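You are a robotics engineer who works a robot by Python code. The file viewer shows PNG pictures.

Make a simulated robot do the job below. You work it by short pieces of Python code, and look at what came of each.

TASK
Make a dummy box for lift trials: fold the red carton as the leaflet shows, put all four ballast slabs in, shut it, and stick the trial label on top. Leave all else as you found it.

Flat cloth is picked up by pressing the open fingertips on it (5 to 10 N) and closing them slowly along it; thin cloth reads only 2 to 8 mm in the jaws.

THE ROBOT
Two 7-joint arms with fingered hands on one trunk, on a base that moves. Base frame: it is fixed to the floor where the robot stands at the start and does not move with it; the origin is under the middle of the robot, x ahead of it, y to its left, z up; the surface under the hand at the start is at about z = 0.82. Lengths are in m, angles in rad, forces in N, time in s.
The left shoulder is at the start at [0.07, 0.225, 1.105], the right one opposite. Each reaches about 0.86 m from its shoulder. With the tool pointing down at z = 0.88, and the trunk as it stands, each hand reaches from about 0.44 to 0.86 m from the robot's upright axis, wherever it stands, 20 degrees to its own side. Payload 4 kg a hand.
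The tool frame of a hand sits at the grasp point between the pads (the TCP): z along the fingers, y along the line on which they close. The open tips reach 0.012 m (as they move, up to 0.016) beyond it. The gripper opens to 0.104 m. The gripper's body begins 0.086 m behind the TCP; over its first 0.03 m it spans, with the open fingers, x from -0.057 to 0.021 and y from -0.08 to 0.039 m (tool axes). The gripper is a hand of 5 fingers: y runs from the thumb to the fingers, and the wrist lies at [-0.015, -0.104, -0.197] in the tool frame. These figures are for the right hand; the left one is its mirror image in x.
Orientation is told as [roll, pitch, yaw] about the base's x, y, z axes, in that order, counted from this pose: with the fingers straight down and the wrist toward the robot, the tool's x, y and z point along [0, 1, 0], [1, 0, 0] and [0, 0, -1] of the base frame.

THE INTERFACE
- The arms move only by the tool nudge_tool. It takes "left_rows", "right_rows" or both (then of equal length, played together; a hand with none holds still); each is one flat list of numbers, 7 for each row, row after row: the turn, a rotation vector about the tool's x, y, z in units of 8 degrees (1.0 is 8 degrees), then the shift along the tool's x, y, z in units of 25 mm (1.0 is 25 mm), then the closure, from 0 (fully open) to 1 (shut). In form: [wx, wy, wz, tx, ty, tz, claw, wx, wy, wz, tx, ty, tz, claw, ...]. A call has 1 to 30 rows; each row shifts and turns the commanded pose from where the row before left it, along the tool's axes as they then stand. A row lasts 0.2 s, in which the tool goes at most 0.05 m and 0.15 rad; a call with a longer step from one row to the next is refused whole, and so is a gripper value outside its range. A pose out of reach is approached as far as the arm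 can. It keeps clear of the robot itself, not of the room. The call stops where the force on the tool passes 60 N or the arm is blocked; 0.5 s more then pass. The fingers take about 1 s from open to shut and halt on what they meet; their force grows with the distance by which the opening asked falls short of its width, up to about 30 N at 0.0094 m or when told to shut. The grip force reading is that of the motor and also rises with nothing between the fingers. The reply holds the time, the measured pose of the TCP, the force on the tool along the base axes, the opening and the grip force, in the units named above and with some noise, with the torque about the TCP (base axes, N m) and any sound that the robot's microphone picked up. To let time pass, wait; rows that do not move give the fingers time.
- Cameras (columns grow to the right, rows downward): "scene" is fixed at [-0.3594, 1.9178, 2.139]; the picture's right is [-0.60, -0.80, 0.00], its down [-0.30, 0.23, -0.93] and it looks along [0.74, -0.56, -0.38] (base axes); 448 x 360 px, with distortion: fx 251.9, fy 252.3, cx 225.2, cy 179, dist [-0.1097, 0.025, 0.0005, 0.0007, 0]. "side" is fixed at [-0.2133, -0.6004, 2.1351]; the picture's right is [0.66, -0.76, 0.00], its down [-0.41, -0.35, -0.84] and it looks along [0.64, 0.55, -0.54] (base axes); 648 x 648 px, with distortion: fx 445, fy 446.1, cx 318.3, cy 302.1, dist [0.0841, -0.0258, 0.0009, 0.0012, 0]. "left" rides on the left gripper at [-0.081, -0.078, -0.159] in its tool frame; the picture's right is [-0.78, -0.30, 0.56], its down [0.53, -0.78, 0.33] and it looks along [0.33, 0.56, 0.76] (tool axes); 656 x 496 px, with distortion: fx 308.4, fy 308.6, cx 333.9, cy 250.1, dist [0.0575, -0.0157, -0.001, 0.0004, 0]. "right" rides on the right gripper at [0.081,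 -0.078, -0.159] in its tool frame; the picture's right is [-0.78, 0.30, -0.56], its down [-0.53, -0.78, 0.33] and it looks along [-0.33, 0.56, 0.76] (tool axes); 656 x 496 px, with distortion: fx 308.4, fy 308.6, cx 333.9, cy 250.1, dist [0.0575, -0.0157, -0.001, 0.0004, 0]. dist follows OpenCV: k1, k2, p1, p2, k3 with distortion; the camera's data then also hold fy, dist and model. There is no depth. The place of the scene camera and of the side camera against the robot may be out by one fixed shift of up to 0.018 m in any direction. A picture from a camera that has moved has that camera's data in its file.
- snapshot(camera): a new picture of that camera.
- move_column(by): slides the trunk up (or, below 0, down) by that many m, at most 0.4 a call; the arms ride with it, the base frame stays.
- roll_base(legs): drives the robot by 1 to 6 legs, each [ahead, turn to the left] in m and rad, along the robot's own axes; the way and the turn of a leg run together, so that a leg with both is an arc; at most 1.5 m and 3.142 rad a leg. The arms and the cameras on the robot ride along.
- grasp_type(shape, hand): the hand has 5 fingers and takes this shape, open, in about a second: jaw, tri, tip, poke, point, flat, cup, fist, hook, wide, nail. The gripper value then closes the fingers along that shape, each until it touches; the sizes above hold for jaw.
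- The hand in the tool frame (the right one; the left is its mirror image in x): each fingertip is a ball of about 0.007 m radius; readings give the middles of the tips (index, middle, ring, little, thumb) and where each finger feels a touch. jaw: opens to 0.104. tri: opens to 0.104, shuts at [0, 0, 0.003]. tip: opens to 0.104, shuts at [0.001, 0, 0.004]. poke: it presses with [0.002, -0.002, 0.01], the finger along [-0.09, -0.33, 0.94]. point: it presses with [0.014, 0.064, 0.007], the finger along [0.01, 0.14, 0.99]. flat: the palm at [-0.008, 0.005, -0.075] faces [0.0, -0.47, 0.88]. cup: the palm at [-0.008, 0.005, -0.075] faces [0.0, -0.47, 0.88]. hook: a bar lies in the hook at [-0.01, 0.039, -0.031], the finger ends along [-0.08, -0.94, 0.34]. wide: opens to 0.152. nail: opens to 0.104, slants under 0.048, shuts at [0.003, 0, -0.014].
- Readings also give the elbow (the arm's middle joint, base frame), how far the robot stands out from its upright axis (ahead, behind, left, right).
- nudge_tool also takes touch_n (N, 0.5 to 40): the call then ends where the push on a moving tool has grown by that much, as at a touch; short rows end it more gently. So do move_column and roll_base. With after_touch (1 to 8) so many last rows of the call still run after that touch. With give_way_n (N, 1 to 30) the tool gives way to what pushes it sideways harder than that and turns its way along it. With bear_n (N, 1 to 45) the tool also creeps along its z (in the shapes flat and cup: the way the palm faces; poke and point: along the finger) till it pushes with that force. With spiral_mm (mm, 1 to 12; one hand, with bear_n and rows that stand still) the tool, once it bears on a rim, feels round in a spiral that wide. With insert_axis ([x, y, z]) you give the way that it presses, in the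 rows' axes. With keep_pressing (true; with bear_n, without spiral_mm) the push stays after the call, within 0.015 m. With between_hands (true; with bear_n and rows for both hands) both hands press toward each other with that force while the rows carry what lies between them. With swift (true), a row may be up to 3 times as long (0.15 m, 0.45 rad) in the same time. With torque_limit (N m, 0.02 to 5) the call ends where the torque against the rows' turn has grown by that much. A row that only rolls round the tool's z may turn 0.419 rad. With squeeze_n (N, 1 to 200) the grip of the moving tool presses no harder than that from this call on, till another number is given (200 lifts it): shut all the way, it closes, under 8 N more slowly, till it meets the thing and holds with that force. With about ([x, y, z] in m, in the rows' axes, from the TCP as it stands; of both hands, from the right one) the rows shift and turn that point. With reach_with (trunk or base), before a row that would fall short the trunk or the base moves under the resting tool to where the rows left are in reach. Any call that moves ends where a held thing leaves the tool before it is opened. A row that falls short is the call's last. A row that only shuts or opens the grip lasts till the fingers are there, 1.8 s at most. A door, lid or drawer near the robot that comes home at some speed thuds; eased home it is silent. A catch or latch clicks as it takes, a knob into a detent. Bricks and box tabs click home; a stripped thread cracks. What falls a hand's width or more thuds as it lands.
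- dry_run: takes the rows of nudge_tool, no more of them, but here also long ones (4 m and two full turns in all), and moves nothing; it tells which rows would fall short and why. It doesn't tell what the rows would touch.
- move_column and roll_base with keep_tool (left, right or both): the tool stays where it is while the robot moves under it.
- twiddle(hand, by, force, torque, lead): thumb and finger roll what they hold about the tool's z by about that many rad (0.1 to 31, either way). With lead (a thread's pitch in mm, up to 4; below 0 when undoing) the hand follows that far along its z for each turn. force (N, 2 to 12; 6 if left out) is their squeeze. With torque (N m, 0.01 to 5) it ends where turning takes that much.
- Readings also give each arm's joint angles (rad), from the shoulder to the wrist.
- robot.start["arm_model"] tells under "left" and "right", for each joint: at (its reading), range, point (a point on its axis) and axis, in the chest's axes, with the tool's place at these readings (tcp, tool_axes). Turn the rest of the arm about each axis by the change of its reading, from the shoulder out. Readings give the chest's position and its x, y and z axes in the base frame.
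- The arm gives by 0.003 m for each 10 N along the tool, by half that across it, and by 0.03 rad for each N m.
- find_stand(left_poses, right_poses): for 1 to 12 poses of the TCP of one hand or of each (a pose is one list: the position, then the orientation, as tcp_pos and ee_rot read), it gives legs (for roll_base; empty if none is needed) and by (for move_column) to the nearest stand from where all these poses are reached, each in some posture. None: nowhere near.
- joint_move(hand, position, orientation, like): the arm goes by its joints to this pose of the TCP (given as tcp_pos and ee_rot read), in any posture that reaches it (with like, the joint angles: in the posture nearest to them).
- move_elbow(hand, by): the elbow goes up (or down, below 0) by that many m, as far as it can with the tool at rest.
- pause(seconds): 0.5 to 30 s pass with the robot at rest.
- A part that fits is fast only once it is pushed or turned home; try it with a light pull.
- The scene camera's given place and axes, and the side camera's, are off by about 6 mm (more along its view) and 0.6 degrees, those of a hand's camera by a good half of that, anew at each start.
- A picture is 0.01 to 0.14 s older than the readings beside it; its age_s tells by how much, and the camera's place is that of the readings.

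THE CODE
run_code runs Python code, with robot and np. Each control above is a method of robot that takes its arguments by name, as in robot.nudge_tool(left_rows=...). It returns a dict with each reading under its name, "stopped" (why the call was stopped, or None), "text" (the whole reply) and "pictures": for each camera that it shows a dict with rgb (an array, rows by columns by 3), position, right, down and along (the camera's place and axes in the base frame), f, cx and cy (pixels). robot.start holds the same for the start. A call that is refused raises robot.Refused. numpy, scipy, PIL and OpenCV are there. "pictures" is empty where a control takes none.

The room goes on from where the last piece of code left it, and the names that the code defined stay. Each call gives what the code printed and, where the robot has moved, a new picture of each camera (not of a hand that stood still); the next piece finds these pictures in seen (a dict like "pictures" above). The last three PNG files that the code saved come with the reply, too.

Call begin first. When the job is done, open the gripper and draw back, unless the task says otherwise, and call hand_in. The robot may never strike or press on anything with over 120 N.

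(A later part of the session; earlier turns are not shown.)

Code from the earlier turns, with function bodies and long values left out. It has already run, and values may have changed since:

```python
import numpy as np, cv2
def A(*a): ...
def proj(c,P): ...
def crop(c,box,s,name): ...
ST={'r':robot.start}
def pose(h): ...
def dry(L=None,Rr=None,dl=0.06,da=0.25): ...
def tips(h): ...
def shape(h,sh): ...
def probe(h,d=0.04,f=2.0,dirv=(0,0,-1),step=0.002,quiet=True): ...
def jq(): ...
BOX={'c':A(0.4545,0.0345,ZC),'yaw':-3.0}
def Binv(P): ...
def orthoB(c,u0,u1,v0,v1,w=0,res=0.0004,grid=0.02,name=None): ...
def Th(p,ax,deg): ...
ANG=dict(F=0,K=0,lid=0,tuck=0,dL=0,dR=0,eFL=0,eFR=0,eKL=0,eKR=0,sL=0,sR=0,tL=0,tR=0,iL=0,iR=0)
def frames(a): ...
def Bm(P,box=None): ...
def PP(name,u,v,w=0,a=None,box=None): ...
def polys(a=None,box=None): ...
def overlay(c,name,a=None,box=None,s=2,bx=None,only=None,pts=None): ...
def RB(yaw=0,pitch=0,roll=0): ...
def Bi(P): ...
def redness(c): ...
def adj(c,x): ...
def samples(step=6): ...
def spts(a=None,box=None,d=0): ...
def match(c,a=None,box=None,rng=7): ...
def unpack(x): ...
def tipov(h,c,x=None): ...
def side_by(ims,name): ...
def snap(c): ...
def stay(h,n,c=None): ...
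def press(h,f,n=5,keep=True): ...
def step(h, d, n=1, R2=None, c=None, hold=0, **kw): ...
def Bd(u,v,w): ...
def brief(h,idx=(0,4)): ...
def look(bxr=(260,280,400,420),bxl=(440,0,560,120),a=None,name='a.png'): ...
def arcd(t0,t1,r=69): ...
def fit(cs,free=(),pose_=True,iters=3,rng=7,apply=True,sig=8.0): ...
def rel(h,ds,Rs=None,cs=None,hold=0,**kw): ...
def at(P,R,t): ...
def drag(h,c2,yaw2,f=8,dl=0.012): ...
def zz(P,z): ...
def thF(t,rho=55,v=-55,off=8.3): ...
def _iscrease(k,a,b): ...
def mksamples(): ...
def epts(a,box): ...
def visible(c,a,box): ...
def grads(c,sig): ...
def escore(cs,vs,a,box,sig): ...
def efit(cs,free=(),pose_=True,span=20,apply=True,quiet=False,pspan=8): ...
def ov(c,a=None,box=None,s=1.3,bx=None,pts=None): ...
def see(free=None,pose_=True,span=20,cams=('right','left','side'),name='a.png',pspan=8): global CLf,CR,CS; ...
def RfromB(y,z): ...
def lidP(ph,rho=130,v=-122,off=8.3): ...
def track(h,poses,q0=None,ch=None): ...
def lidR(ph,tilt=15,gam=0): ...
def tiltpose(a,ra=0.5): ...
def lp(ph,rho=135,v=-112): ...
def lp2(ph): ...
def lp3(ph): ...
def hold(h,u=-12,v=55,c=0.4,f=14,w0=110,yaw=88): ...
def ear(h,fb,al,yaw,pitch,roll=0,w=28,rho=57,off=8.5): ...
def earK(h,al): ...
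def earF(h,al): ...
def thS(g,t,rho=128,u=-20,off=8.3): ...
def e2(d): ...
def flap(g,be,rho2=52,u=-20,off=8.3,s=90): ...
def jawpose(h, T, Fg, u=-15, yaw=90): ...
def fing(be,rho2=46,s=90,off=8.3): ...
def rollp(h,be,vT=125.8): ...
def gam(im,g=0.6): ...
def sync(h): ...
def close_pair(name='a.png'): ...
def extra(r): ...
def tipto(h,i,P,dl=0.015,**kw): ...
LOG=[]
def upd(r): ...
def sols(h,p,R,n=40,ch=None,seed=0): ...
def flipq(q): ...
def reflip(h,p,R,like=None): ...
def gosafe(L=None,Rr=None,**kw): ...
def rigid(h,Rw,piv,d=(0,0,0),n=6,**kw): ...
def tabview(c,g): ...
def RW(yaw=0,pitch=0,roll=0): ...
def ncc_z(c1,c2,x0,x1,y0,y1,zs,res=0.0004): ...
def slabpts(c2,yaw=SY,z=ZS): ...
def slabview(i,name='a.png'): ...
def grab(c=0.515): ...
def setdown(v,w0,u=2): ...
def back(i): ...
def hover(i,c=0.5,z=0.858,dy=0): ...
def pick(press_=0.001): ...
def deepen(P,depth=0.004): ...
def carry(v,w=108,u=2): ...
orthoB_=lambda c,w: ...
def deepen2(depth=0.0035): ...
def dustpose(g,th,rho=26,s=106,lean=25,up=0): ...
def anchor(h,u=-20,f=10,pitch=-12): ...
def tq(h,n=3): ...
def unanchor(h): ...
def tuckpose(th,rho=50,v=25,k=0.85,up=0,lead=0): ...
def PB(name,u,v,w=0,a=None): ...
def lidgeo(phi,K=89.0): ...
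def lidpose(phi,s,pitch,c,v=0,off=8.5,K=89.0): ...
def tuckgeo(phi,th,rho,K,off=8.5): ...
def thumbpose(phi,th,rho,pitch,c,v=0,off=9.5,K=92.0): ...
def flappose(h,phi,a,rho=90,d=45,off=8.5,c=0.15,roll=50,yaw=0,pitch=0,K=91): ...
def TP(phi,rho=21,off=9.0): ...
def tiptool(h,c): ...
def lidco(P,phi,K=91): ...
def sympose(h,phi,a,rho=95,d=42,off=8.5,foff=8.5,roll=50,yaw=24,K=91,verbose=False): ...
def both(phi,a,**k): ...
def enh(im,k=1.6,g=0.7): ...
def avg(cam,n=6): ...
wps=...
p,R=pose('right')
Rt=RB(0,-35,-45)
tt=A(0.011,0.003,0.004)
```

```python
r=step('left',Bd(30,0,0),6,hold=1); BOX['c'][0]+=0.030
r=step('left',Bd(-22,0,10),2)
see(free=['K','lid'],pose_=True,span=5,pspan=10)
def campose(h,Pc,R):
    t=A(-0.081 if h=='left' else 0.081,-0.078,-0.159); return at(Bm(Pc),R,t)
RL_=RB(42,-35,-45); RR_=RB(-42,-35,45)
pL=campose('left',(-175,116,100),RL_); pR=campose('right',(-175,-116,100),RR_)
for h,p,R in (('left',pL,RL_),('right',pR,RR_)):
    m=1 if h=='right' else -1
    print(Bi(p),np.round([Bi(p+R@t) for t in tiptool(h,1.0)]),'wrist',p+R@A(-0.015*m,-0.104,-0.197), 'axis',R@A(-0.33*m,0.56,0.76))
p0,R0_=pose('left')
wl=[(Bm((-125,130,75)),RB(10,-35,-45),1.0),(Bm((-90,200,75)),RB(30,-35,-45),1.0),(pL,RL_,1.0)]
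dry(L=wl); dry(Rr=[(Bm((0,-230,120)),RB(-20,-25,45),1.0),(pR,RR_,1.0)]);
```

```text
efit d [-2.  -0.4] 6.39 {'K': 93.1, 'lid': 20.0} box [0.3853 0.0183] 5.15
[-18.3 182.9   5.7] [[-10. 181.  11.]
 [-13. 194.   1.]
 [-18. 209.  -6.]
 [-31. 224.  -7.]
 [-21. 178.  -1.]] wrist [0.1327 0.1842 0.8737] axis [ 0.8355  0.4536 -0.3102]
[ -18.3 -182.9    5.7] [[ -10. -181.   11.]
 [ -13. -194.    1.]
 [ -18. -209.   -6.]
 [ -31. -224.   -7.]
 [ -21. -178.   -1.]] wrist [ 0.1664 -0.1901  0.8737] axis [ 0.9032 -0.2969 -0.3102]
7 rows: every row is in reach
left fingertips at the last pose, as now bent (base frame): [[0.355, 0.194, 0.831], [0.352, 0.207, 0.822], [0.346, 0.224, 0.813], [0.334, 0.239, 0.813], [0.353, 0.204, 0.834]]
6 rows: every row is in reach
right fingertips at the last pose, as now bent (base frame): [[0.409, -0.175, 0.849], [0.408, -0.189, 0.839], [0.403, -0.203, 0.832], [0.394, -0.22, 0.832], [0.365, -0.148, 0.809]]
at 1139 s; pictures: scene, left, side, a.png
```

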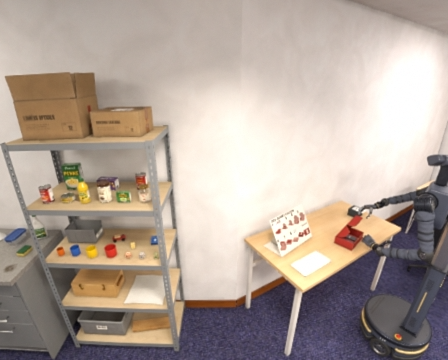

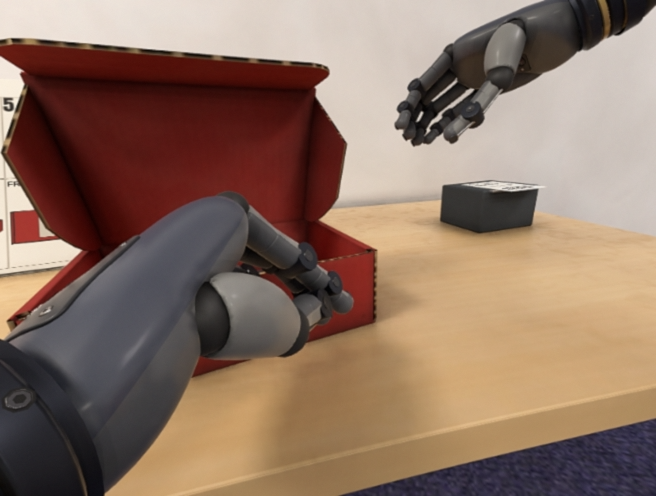

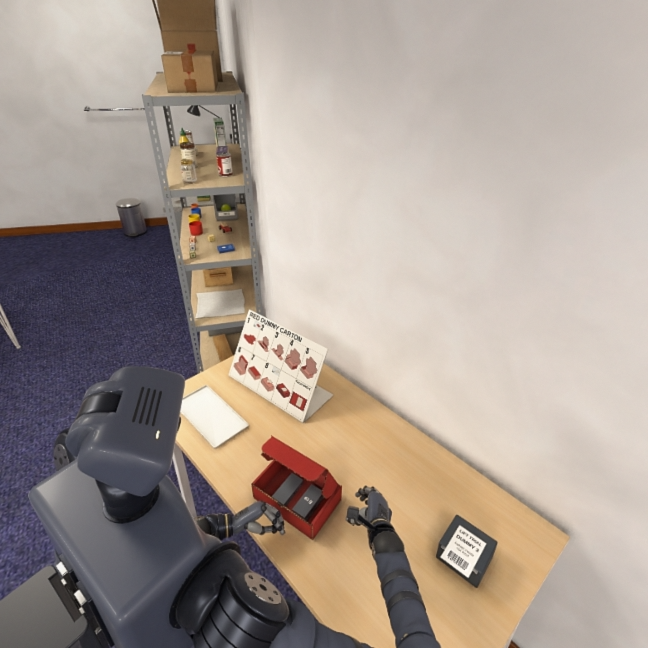

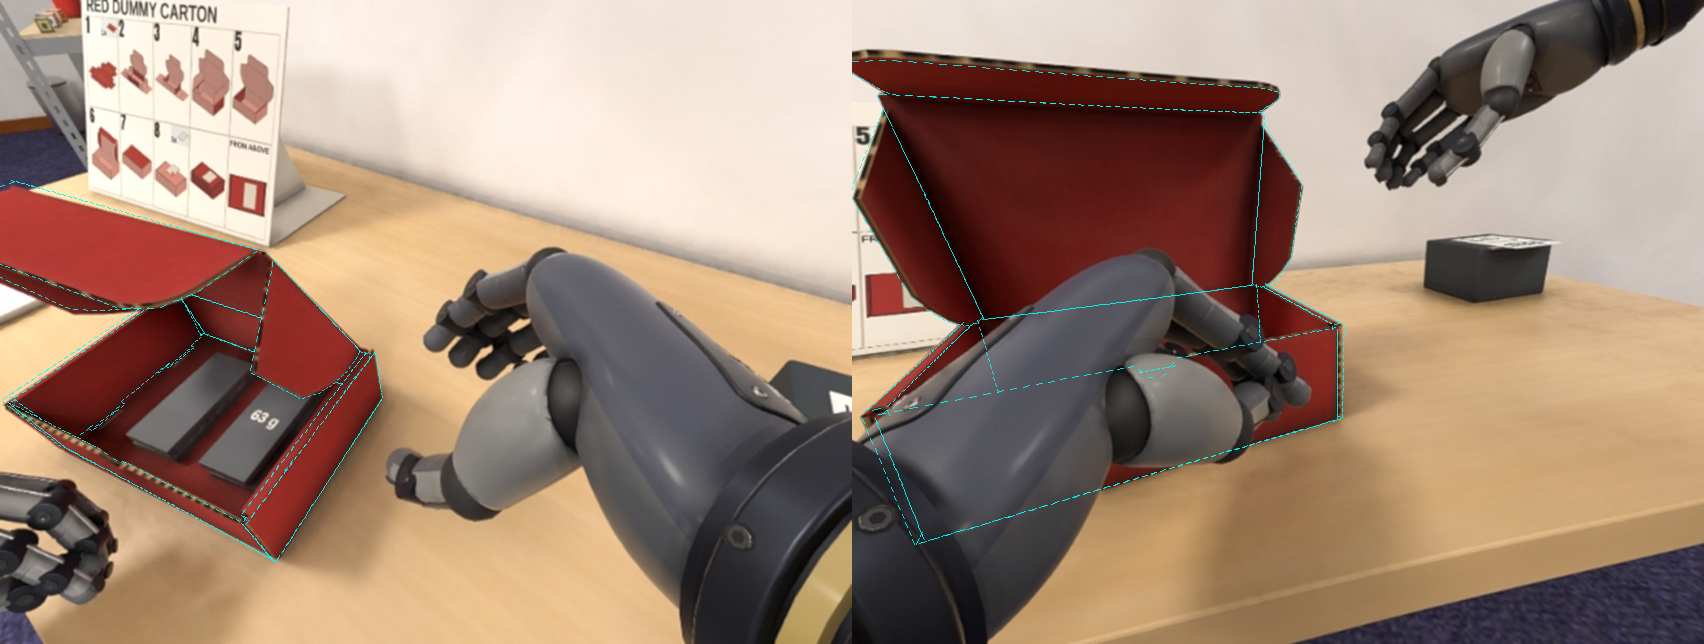

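```python
pL=campose('left',(-170,116,140),RL_); pR=campose('right',(-170,-116,140),RR_)
wl=[(Bm((-125,130,85)),RB(10,-35,-45),1.0),(Bm((-90,200,75)),RB(30,-35,-45),1.0),(pL,RL_,1.0)]
r=gosafe(L=wl,dl=0.02)
r=gosafe(Rr=[(Bm((0,-230,130)),RB(-20,-25,45),1.0),(pR,RR_,1.0)],dl=0.02); jq()
see(free=['K','lid','F'],pose_=True,span=5,pspan=4)
CRa=avg('right'); CLa=avg('left')
def around(c,P,hw,hh,s):
    q=proj(c,np.array([Bm(P)]))[0]; x,y=int(q[0]),int(q[1]); print(x,y); return crop(c,(x-hw,y-hh,x+hw,y+hh),s,'c.png')
side_by([enh(around(CLa,(-74,114,69),50,50,8),1.2),enh(around(CRa,(-74,-114,69),50,50,8),1.2)],'b.png')
```

```text
left [-0.185, -0.12, 0.38, 1.323, 2.653, -0.38, -2.124] elbow [-0.1145, 0.0897, 1.0697]
right [0.157, 0.22, -0.993, 1.176, -1.51, -0.927, 2.704] elbow [-0.0069, -0.3875, 1.0773]
chest [-0.1394, -0.107, 1.3947] [-0.1404, -0.1058, 0.0]
efit d [-2.8 -3.7] 0.85 {'K': 93.1, 'lid': 19.6, 'F': 90.2} box [0.3829 0.0143] 6.0
457 374
232 358
at 1151 s; pictures: scene, right, left, side, a.png, c.png, b.png
```

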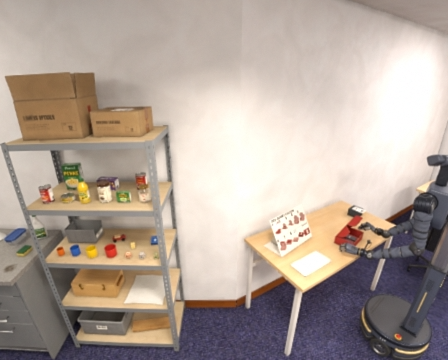

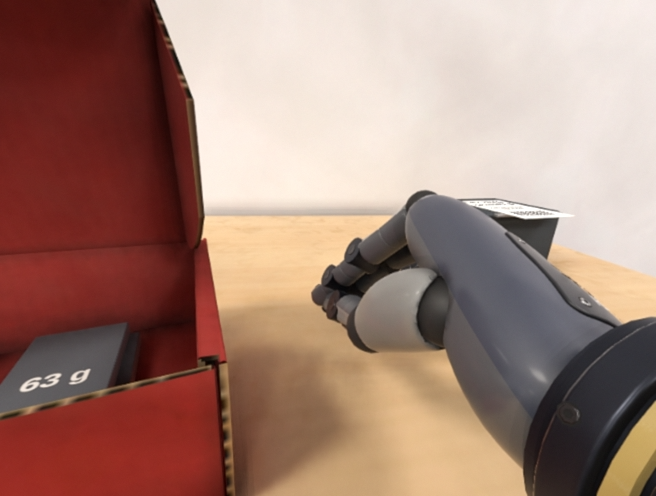

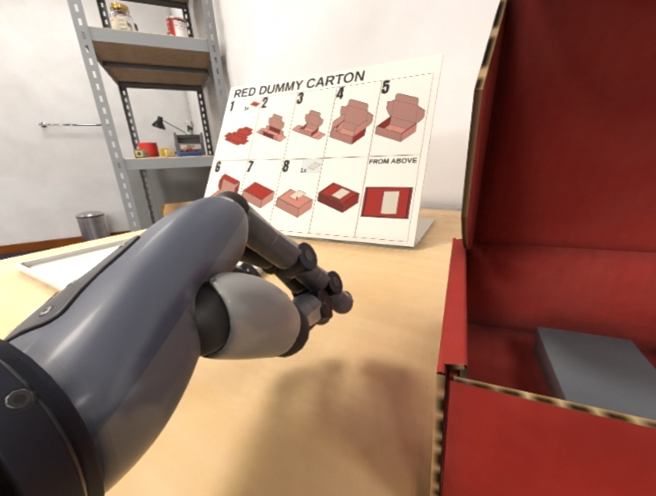

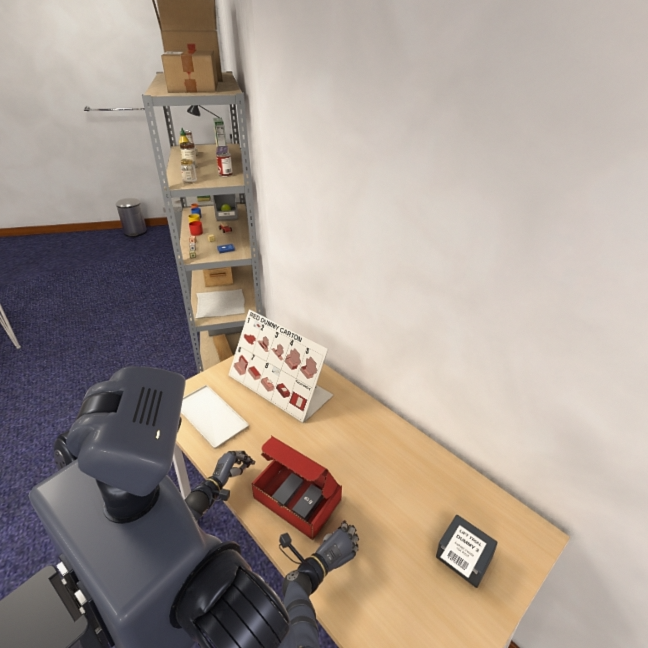

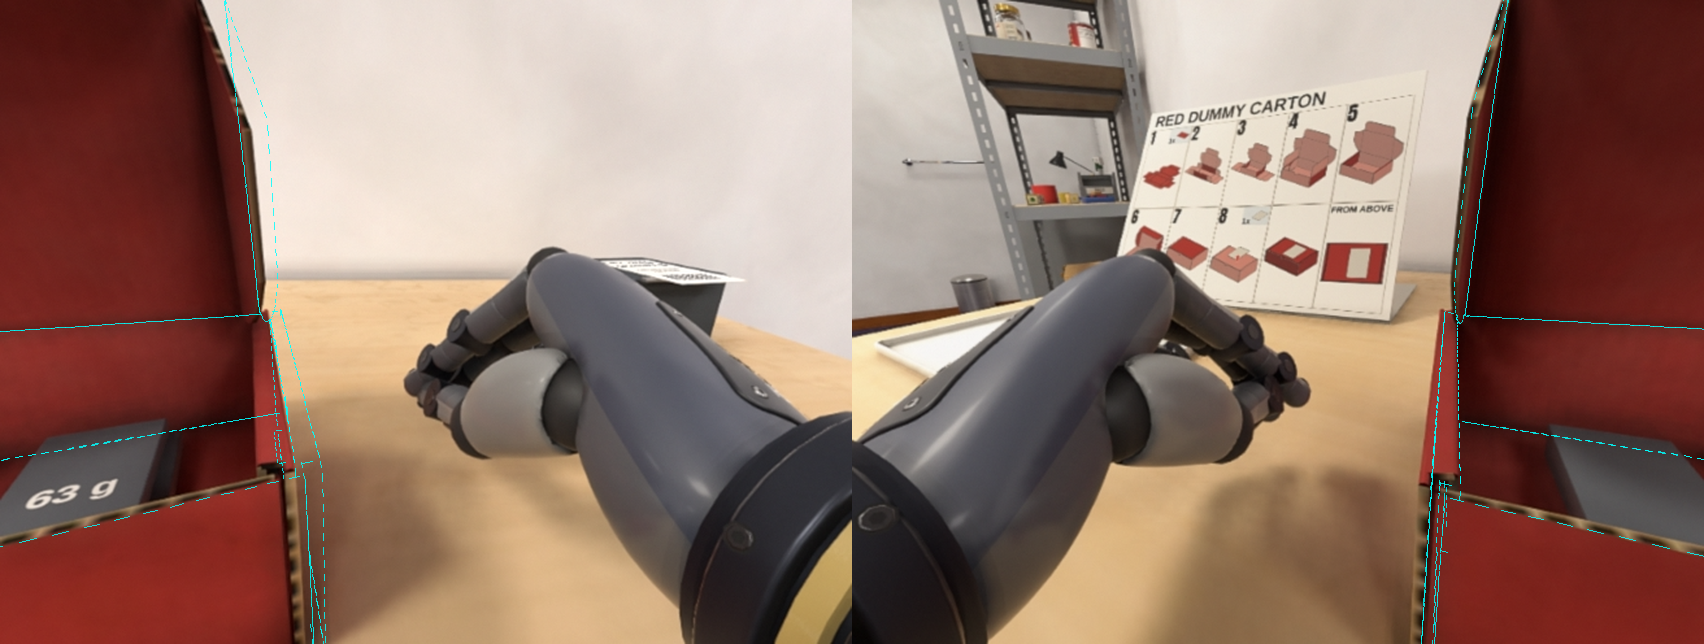

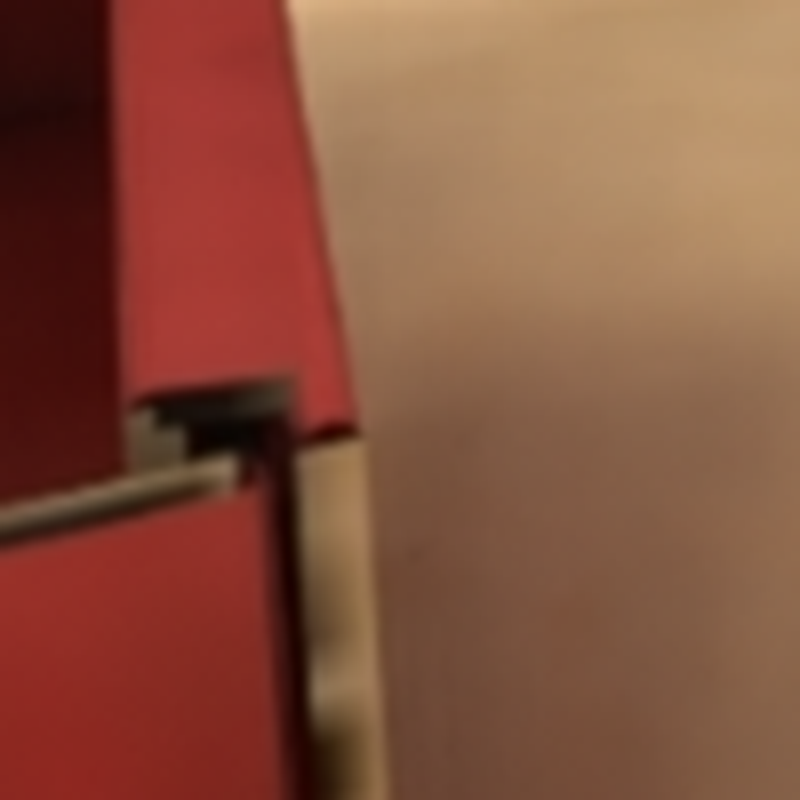

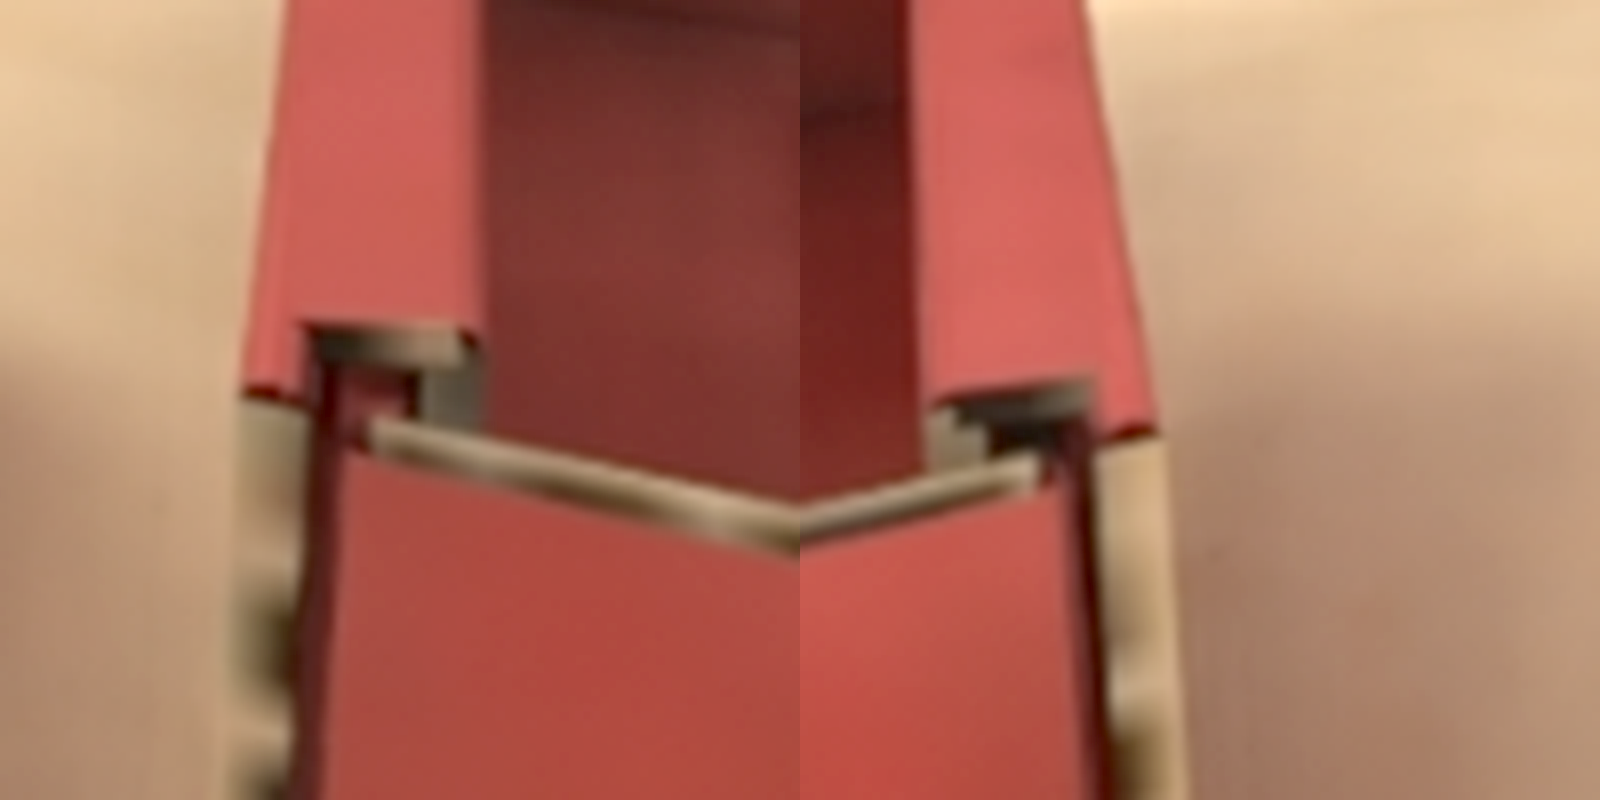

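```python
CU0=(CLa,CRa); LEAF3=CLa; DISP2=CRa; PL_CU=(pL.copy(),RL_.copy())
BOX['c'][:2]=(0.384,0.018); BOX['yaw']=5.5
print(np.round(robot.start['arm_model']['right']['range'],2).tolist())
print(np.round(robot.start['arm_model']['left']['range'],2).tolist())
r=gosafe(Rr=[(Bm((0,-250,130)),RB(-20,-25,45),1.0),(Bm((20,-260,200)),RB(0,-15,45),1.0)],dl=0.02); jq()
r=gosafe(L=[(Bm((-30,200,110)),RB(25,-30,-30),1.0),(Bm((-50,190,140)),RB(0,-22,-10),1.0)],dl=0.02); jq()
```

```text
[[-1.15, 2.97], [-0.4, 2.57], [-2.57, 2.57], [0.03, 2.51], [-2.86, 2.86], [-2.01, 2.01], [-3.0, 3.0]]
[[-1.15, 2.97], [-0.4, 2.57], [-2.57, 2.57], [0.03, 2.51], [-2.86, 2.86], [-2.01, 2.01], [-3.0, 3.0]]
left [-0.185, -0.12, 0.38, 1.323, 2.653, -0.38, -2.124] elbow [-0.1145, 0.0897, 1.0697]
right [0.81, 0.915, -1.388, 1.606, -0.524, 0.003, 2.436] elbow [0.0946, -0.5783, 1.2493]
chest [-0.1389, -0.1067, 1.3946] [-0.1404, -0.1058, 0.0]
left [-0.239, 1.021, -0.473, 1.997, 2.77, 0.564, -1.607] elbow [-0.0973, 0.4002, 1.2191]
right [0.805, 0.915, -1.382, 1.604, -0.527, 0.003, 2.435] elbow [0.0946, -0.5783, 1.2493]
chest [-0.1397, -0.1052, 1.3947] [-0.1404, -0.1058, 0.0]
at 1158 s; pictures: scene, right, left, side
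```

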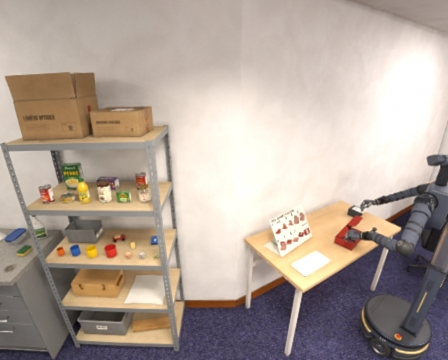

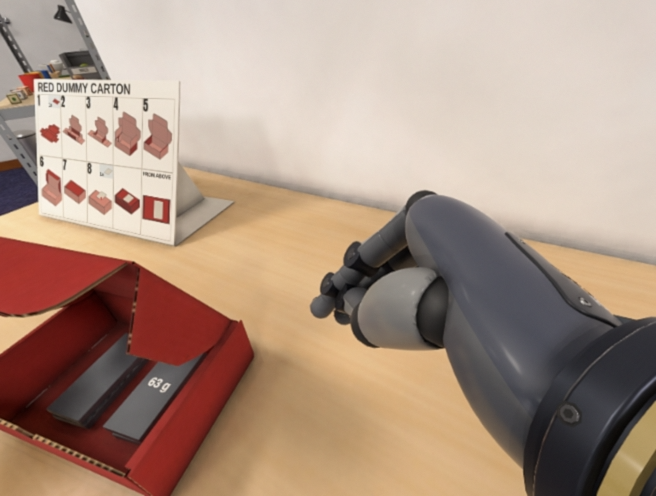

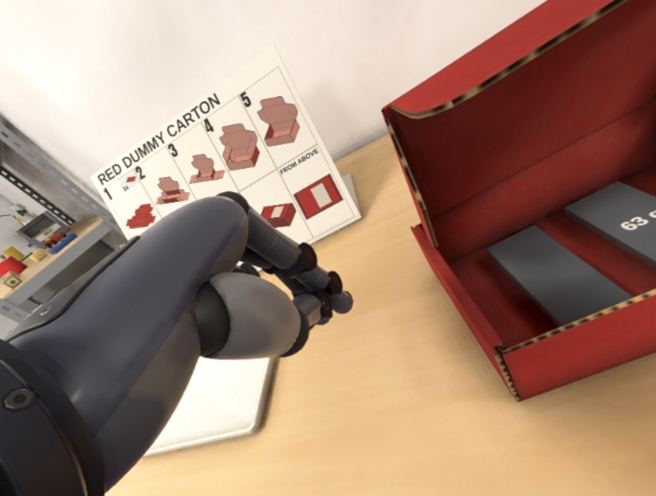

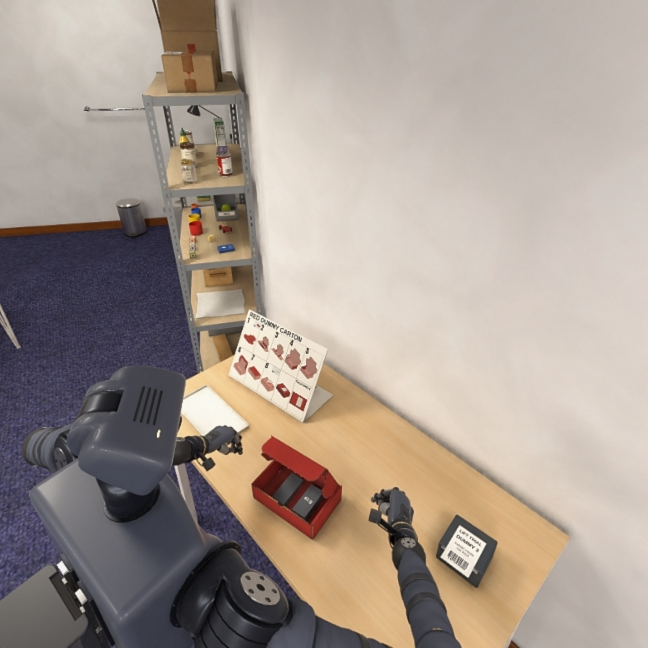

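```python
r=gosafe(L=[(Bm((0,230,230)),RB(0,-25,-10),1.0)],dl=0.025); jq()
p=Bm((0,230,240)); R=RB(0,-19,0)
reflip('left',p,R,like=[0.3,0.45,-0.5,1.9,0.0,-0.9,0.9])
p=Bm((20,-250,200)); R=RB(30,-12,20)
reflip('right',p,R,like=[0.75,0.7,-1.2,1.55,1.0,-0.5,0.3])
shape('left','poke'); print(np.round(ST['r']['left_fingertips'],4)); brief('left')
```

```text
left [0.148, 1.363, -0.773, 2.042, 2.864, 0.552, -1.342] elbow [-0.0437, 0.4395, 1.3197]
right [0.796, 0.909, -1.374, 1.599, -0.531, 0.009, 2.433] elbow [0.0871, -0.5758, 1.2504]
chest [-0.1402, -0.1067, 1.397] [-0.1404, -0.1058, 0.0]
target q [-0.12  1.01 -0.21  2.12  0.21 -0.87  0.91] 0.0 0.4
left [-0.119, 1.009, -0.194, 2.119, 0.225, -0.878, 0.901] elbow [-0.0761, 0.3983, 1.2113]
right [0.803, 0.913, -1.381, 1.602, -0.529, 0.005, 2.435] elbow [0.0871, -0.5758, 1.2504]
chest [-0.1388, -0.1065, 1.3964] [-0.1404, -0.1058, 0.0]
target q [ 0.88  0.82 -1.25  1.55  1.56 -0.5  -0.12] 0.0 0.96
left [-0.119, 1.009, -0.194, 2.121, 0.227, -0.88, 0.899] elbow [-0.0725, 0.396, 1.2156]
right [0.862, 0.819, -1.218, 1.557, 1.534, -0.524, -0.11] elbow [0.1197, -0.5591, 1.2447]
chest [-0.1389, -0.105, 1.3945] [-0.1404, -0.1058, 0.0]
left poke [[-0.0015, 0.0049, 0.0036], [0.0073, -0.0034, -0.0441], [0.0252, -0.0073, -0.0518], [0.0374, -0.0081, -0.056], [-0.0121, 0.0005, -0.0379]] 0.0
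[[-0.0015  0.0049  0.0036]
 [ 0.0073 -0.0034 -0.0441]
 [ 0.0252 -0.0073 -0.0518]
 [ 0.0374 -0.0081 -0.056 ]
 [-0.0121  0.0005 -0.0379]]
l tcp [ -0.5 230.  240. ] tips [  5.3 228.5 238.2] [-12.2 218.  276.1] F [0.1, -1.6, 0.1] touch None  []
at 1170 s; pictures: scene, right, left, side
```

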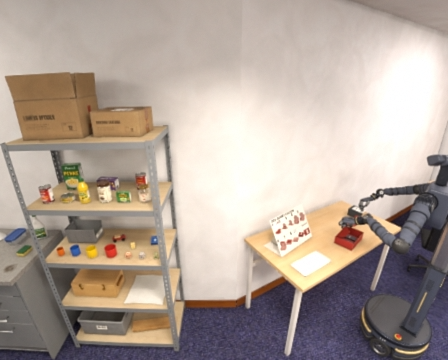

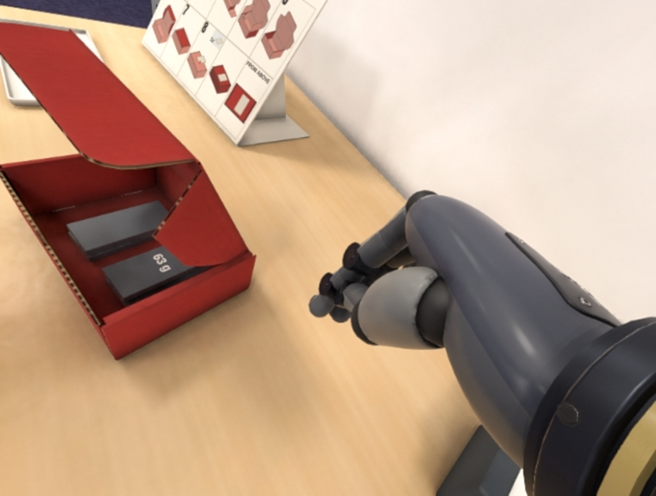

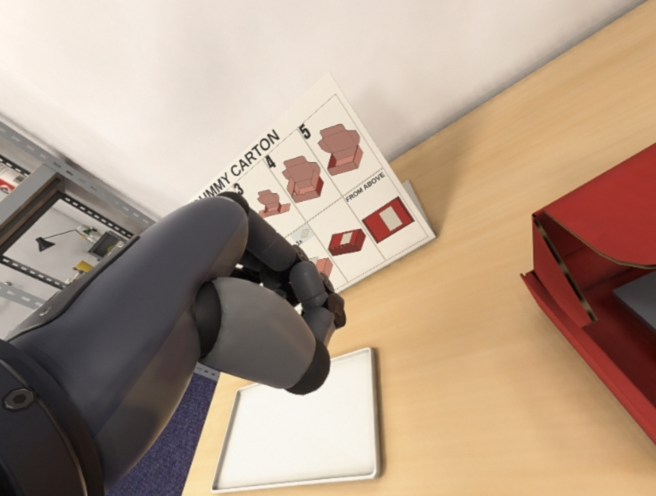

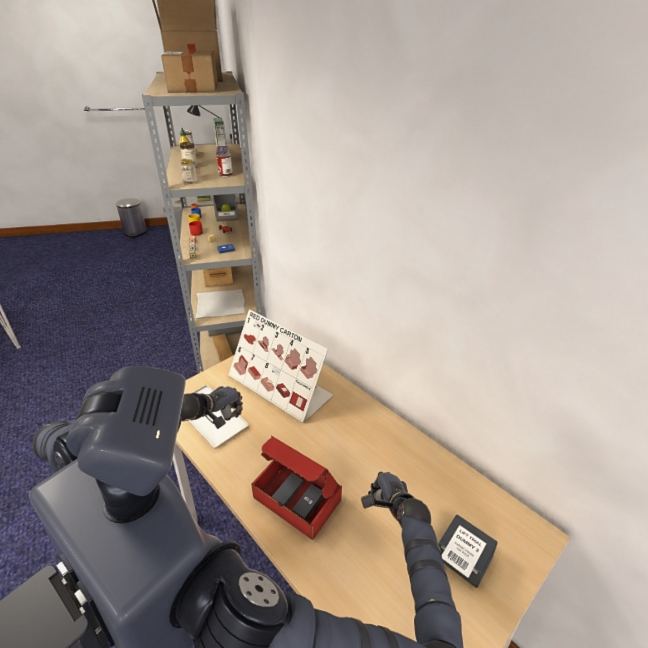

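```python
RP=RB(0,-19,-5); TPK=A(-0.0015,0.0049,0.0036)
def pk(u,v,w): return (at(Bm((u,v,w)),RP,TPK),RP,1.0)
r=gosafe(L=[pk(-64,190,150),pk(-64,113,110),pk(-64,113,88)],dl=0.02); jq()
r=gosafe(Rr=[(Bm((-10,-200,130)),RB(55,-35,25),1.0)],dl=0.02); jq()
see(free=['K','lid','F'],pose_=True,span=5,pspan=4)
def touchinfo(h,i=0,n=3):
    T=[];F=[]
    for k in range(n):
        r=upd(robot.pause(seconds=0.5)); t=r.get(h+'_touch'); p,R=pose(h)
        if t and t[i] is not None: T.append(Bi(p+R@np.array(t[i]))-Bi(tips(h)[i]))
        F.append(r.get(h+'_mean force',r[h+'_force']))
    print('tip',Bi(tips(h)[i]),'contact offset',np.round(np.mean(T,0),1) if T else None,'F',np.round(np.mean(F,0),1))
```

```text
left [-0.293, 0.503, -0.347, 1.936, -0.346, -0.661, 0.953] elbow [-0.1382, 0.2742, 1.1092]
right [0.86, 0.817, -1.218, 1.555, 1.534, -0.524, -0.11] elbow [0.1197, -0.5591, 1.2447]
chest [-0.1388, -0.1051, 1.395] [-0.1404, -0.1058, 0.0]
left [-0.293, 0.503, -0.347, 1.936, -0.344, -0.661, 0.953] elbow [-0.1382, 0.2742, 1.1092]
right [0.574, 0.459, -0.801, 0.974, 2.231, -1.054, -1.454] elbow [0.1065, -0.4632, 1.1504]
chest [-0.1391, -0.1053, 1.395] [-0.1404, -0.1058, 0.0]
efit d [ 0.9 -2.4] 0.89 {'K': 94.2, 'lid': 19.2, 'F': 86.9} box [0.3851 0.0156] 6.39
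at 1174 s; pictures: scene, right, left, side, a.png
```

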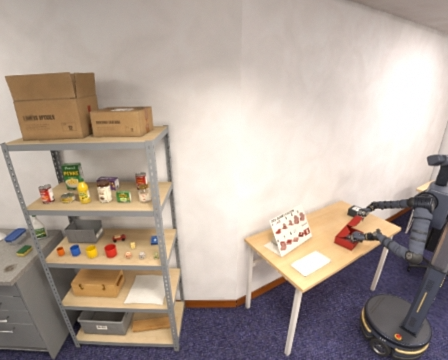

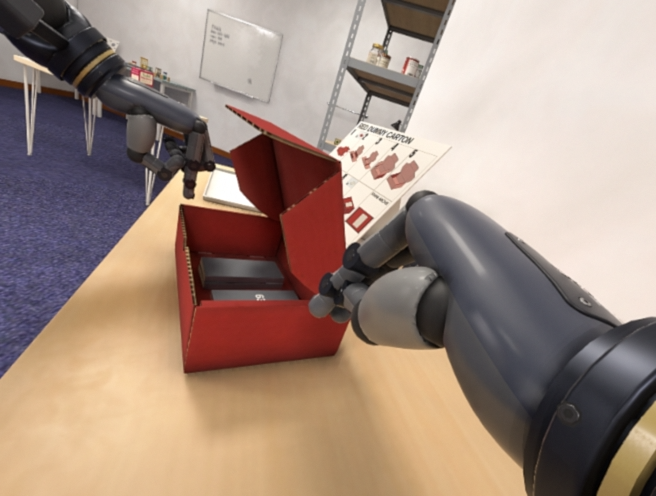

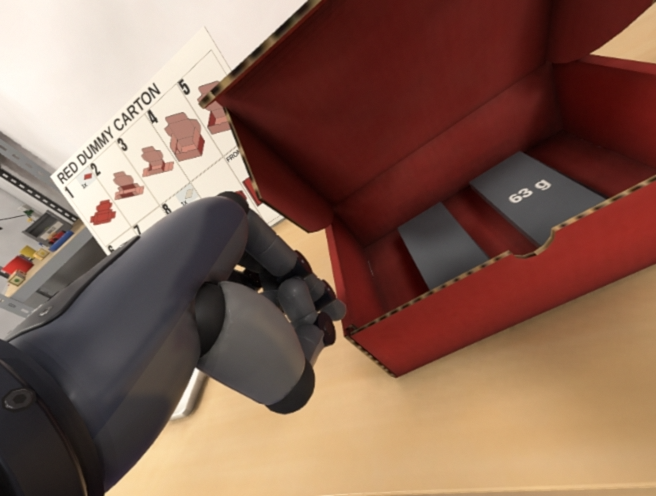

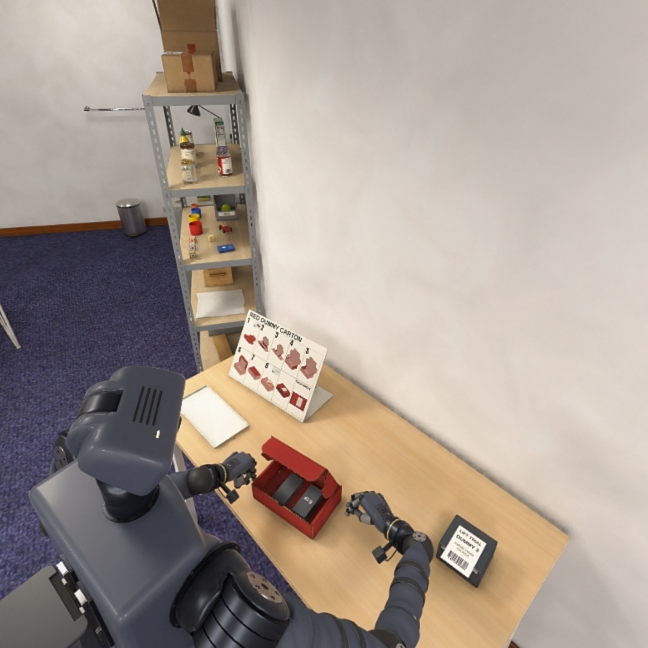

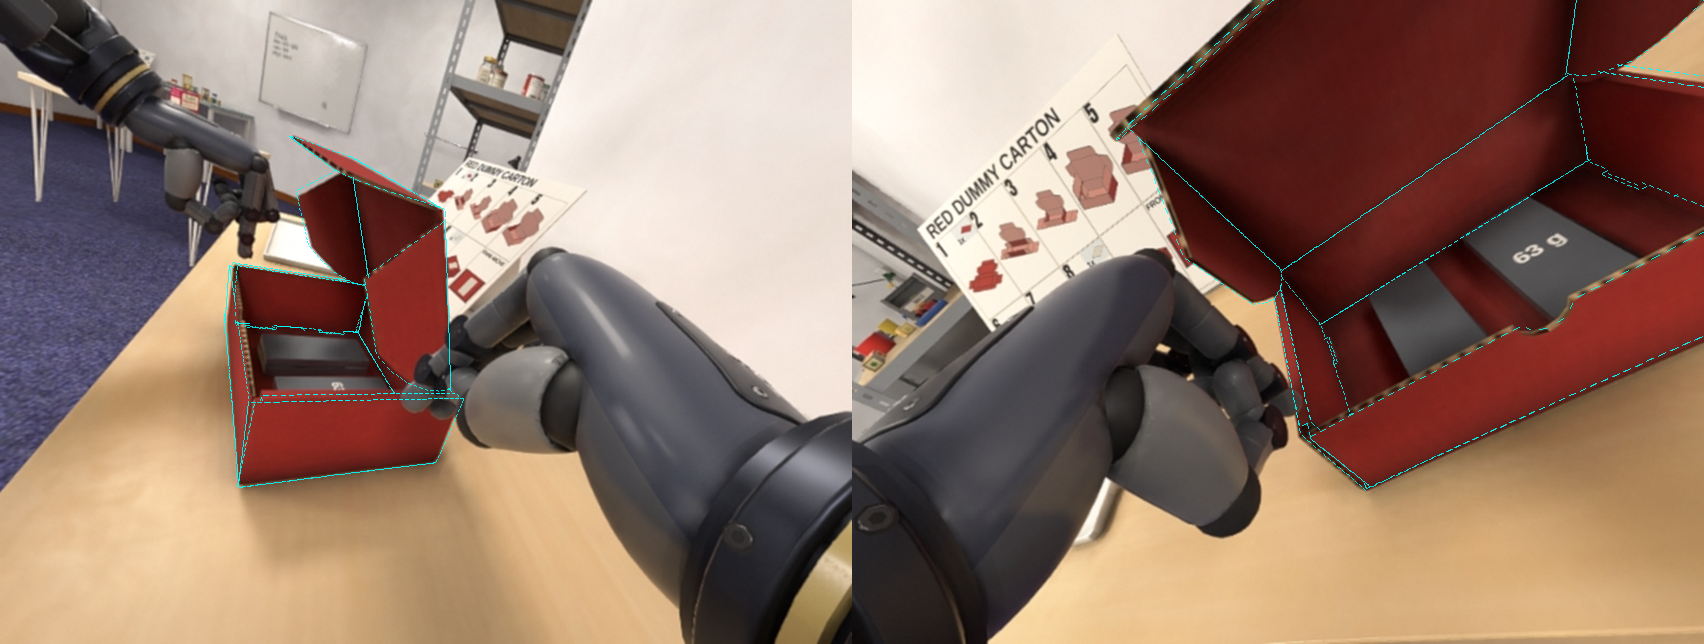

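```python
for v in (115,112,109):
    r=gosafe(L=[pk(-60,v,86)],dl=0.01)
    r=probe('left',0.014,2.0); r=step('left',A(0,0,-0.001),1,hold=1); touchinfo('left')
    r=step('left',A(0,0,0.007),1)
print(LOG)
```

```text
tip [-63.7 114.7  77.7] contact offset [ 4.  -1.4 -6.3] F [-0.2  0.2  2.8]
tip [-61.8 111.9  77.8] contact offset [ 5.2  2.5 -6.8] F [-0.9 -0.2  2.5]
tip [-64.9 107.6  70.2] contact offset [-0.   5.2 -2.2] F [-0.1 -1.   0.7]
[(1070.5, ['heard: click, click']), (1115.8, ['heard: click, click'])]
at 1190 s; pictures: scene, left, side
```

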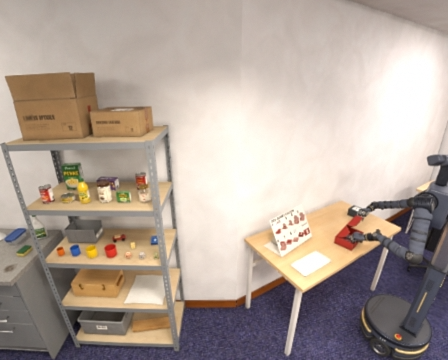

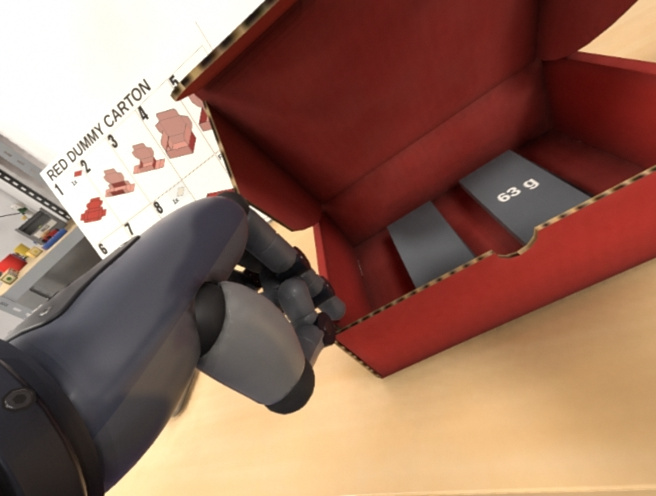

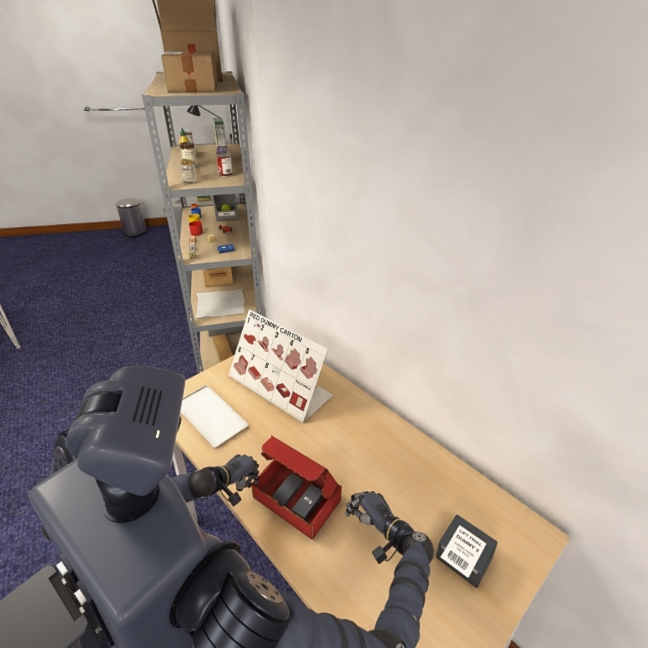

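```python
RP=RB(0,-30,-3)
r=gosafe(L=[pk(-60,112,92),pk(-58,115.5,86)],dl=0.01)
see(free=[],pose_=True,span=5,pspan=4)
r=gosafe(L=[pk(-58,114.5,84)],dl=0.01)
r=probe('left',0.012,2.0); r=step('left',A(0,0,-0.001),1,hold=1); touchinfo('left',n=2)
def mf(h): r=ST['r']; return np.array(r.get(h+'_mean force',r[h+'_force']))
for k in range(12):
    r=step('left',A(0,0,-0.0013),1,hold=3); F=mf('left'); t=r.get('left_touch'); p,R=pose('left')
    print(k,Bi(tips('left')[0]),F, None if not t or t[0] is None else Bi(p+R@np.array(t[0])))
    if F[2]>26 or Bi(tips('left')[0])[2]<72: break
```

```text
efit d [2.1 1.4] -0.49 {} box [0.3871 0.0173] 5.91
tip [-60.  112.9  76. ] contact offset [ 0.2 -0.3 -5.5] F [0.8 0.5 2.5]
0 [-61.6 112.9  76.1] [0.69 0.35 4.39] [-62.3 112.3  70.9]
1 [-61.3 112.9  76.3] [0.28 0.8  5.62] [-59.8 112.7  70.9]
   >> 1198.2 ['heard: click, click']
2 [-61.4 112.6  75. ] [0.28 1.14 7.66] [-60.4 111.5  70.5]
3 [-60.7 113.1  76.2] [ 0.21  0.92 10.05] [-59.5 111.5  71.5]
4 [-60.1 111.7  76.1] [-0.67  0.66 11.54] [-58.9 110.1  70.1]
5 [-60.  111.6  76.5] [-1.64  0.6  14.21] [-54.7 111.2  71. ]
6 [-60.  111.5  76.4] [-1.88  1.2  16.96] [-54.6 110.8  70.7]
7 [-60.1 112.6  74.7] [-0.5   1.83 17.8 ] [-57.4 111.3  70. ]
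8 [-60.9 111.3  75.9] [-0.78  1.78 20.04] [-58.6 111.8  70.1]
9 [-60.9 111.2  75.5] [-0.43  0.78 21.64] [-57.1 111.2  70.5]
10 [-60.6 111.3  75.3] [-1.8   0.48 23.3 ] [-55.3 113.2  70.6]
11 [-60.9 111.4  75.4] [-1.45  0.98 25.06] [-57.  112.7  71.2]
at 1207 s; pictures: scene, left, side, a.png
```

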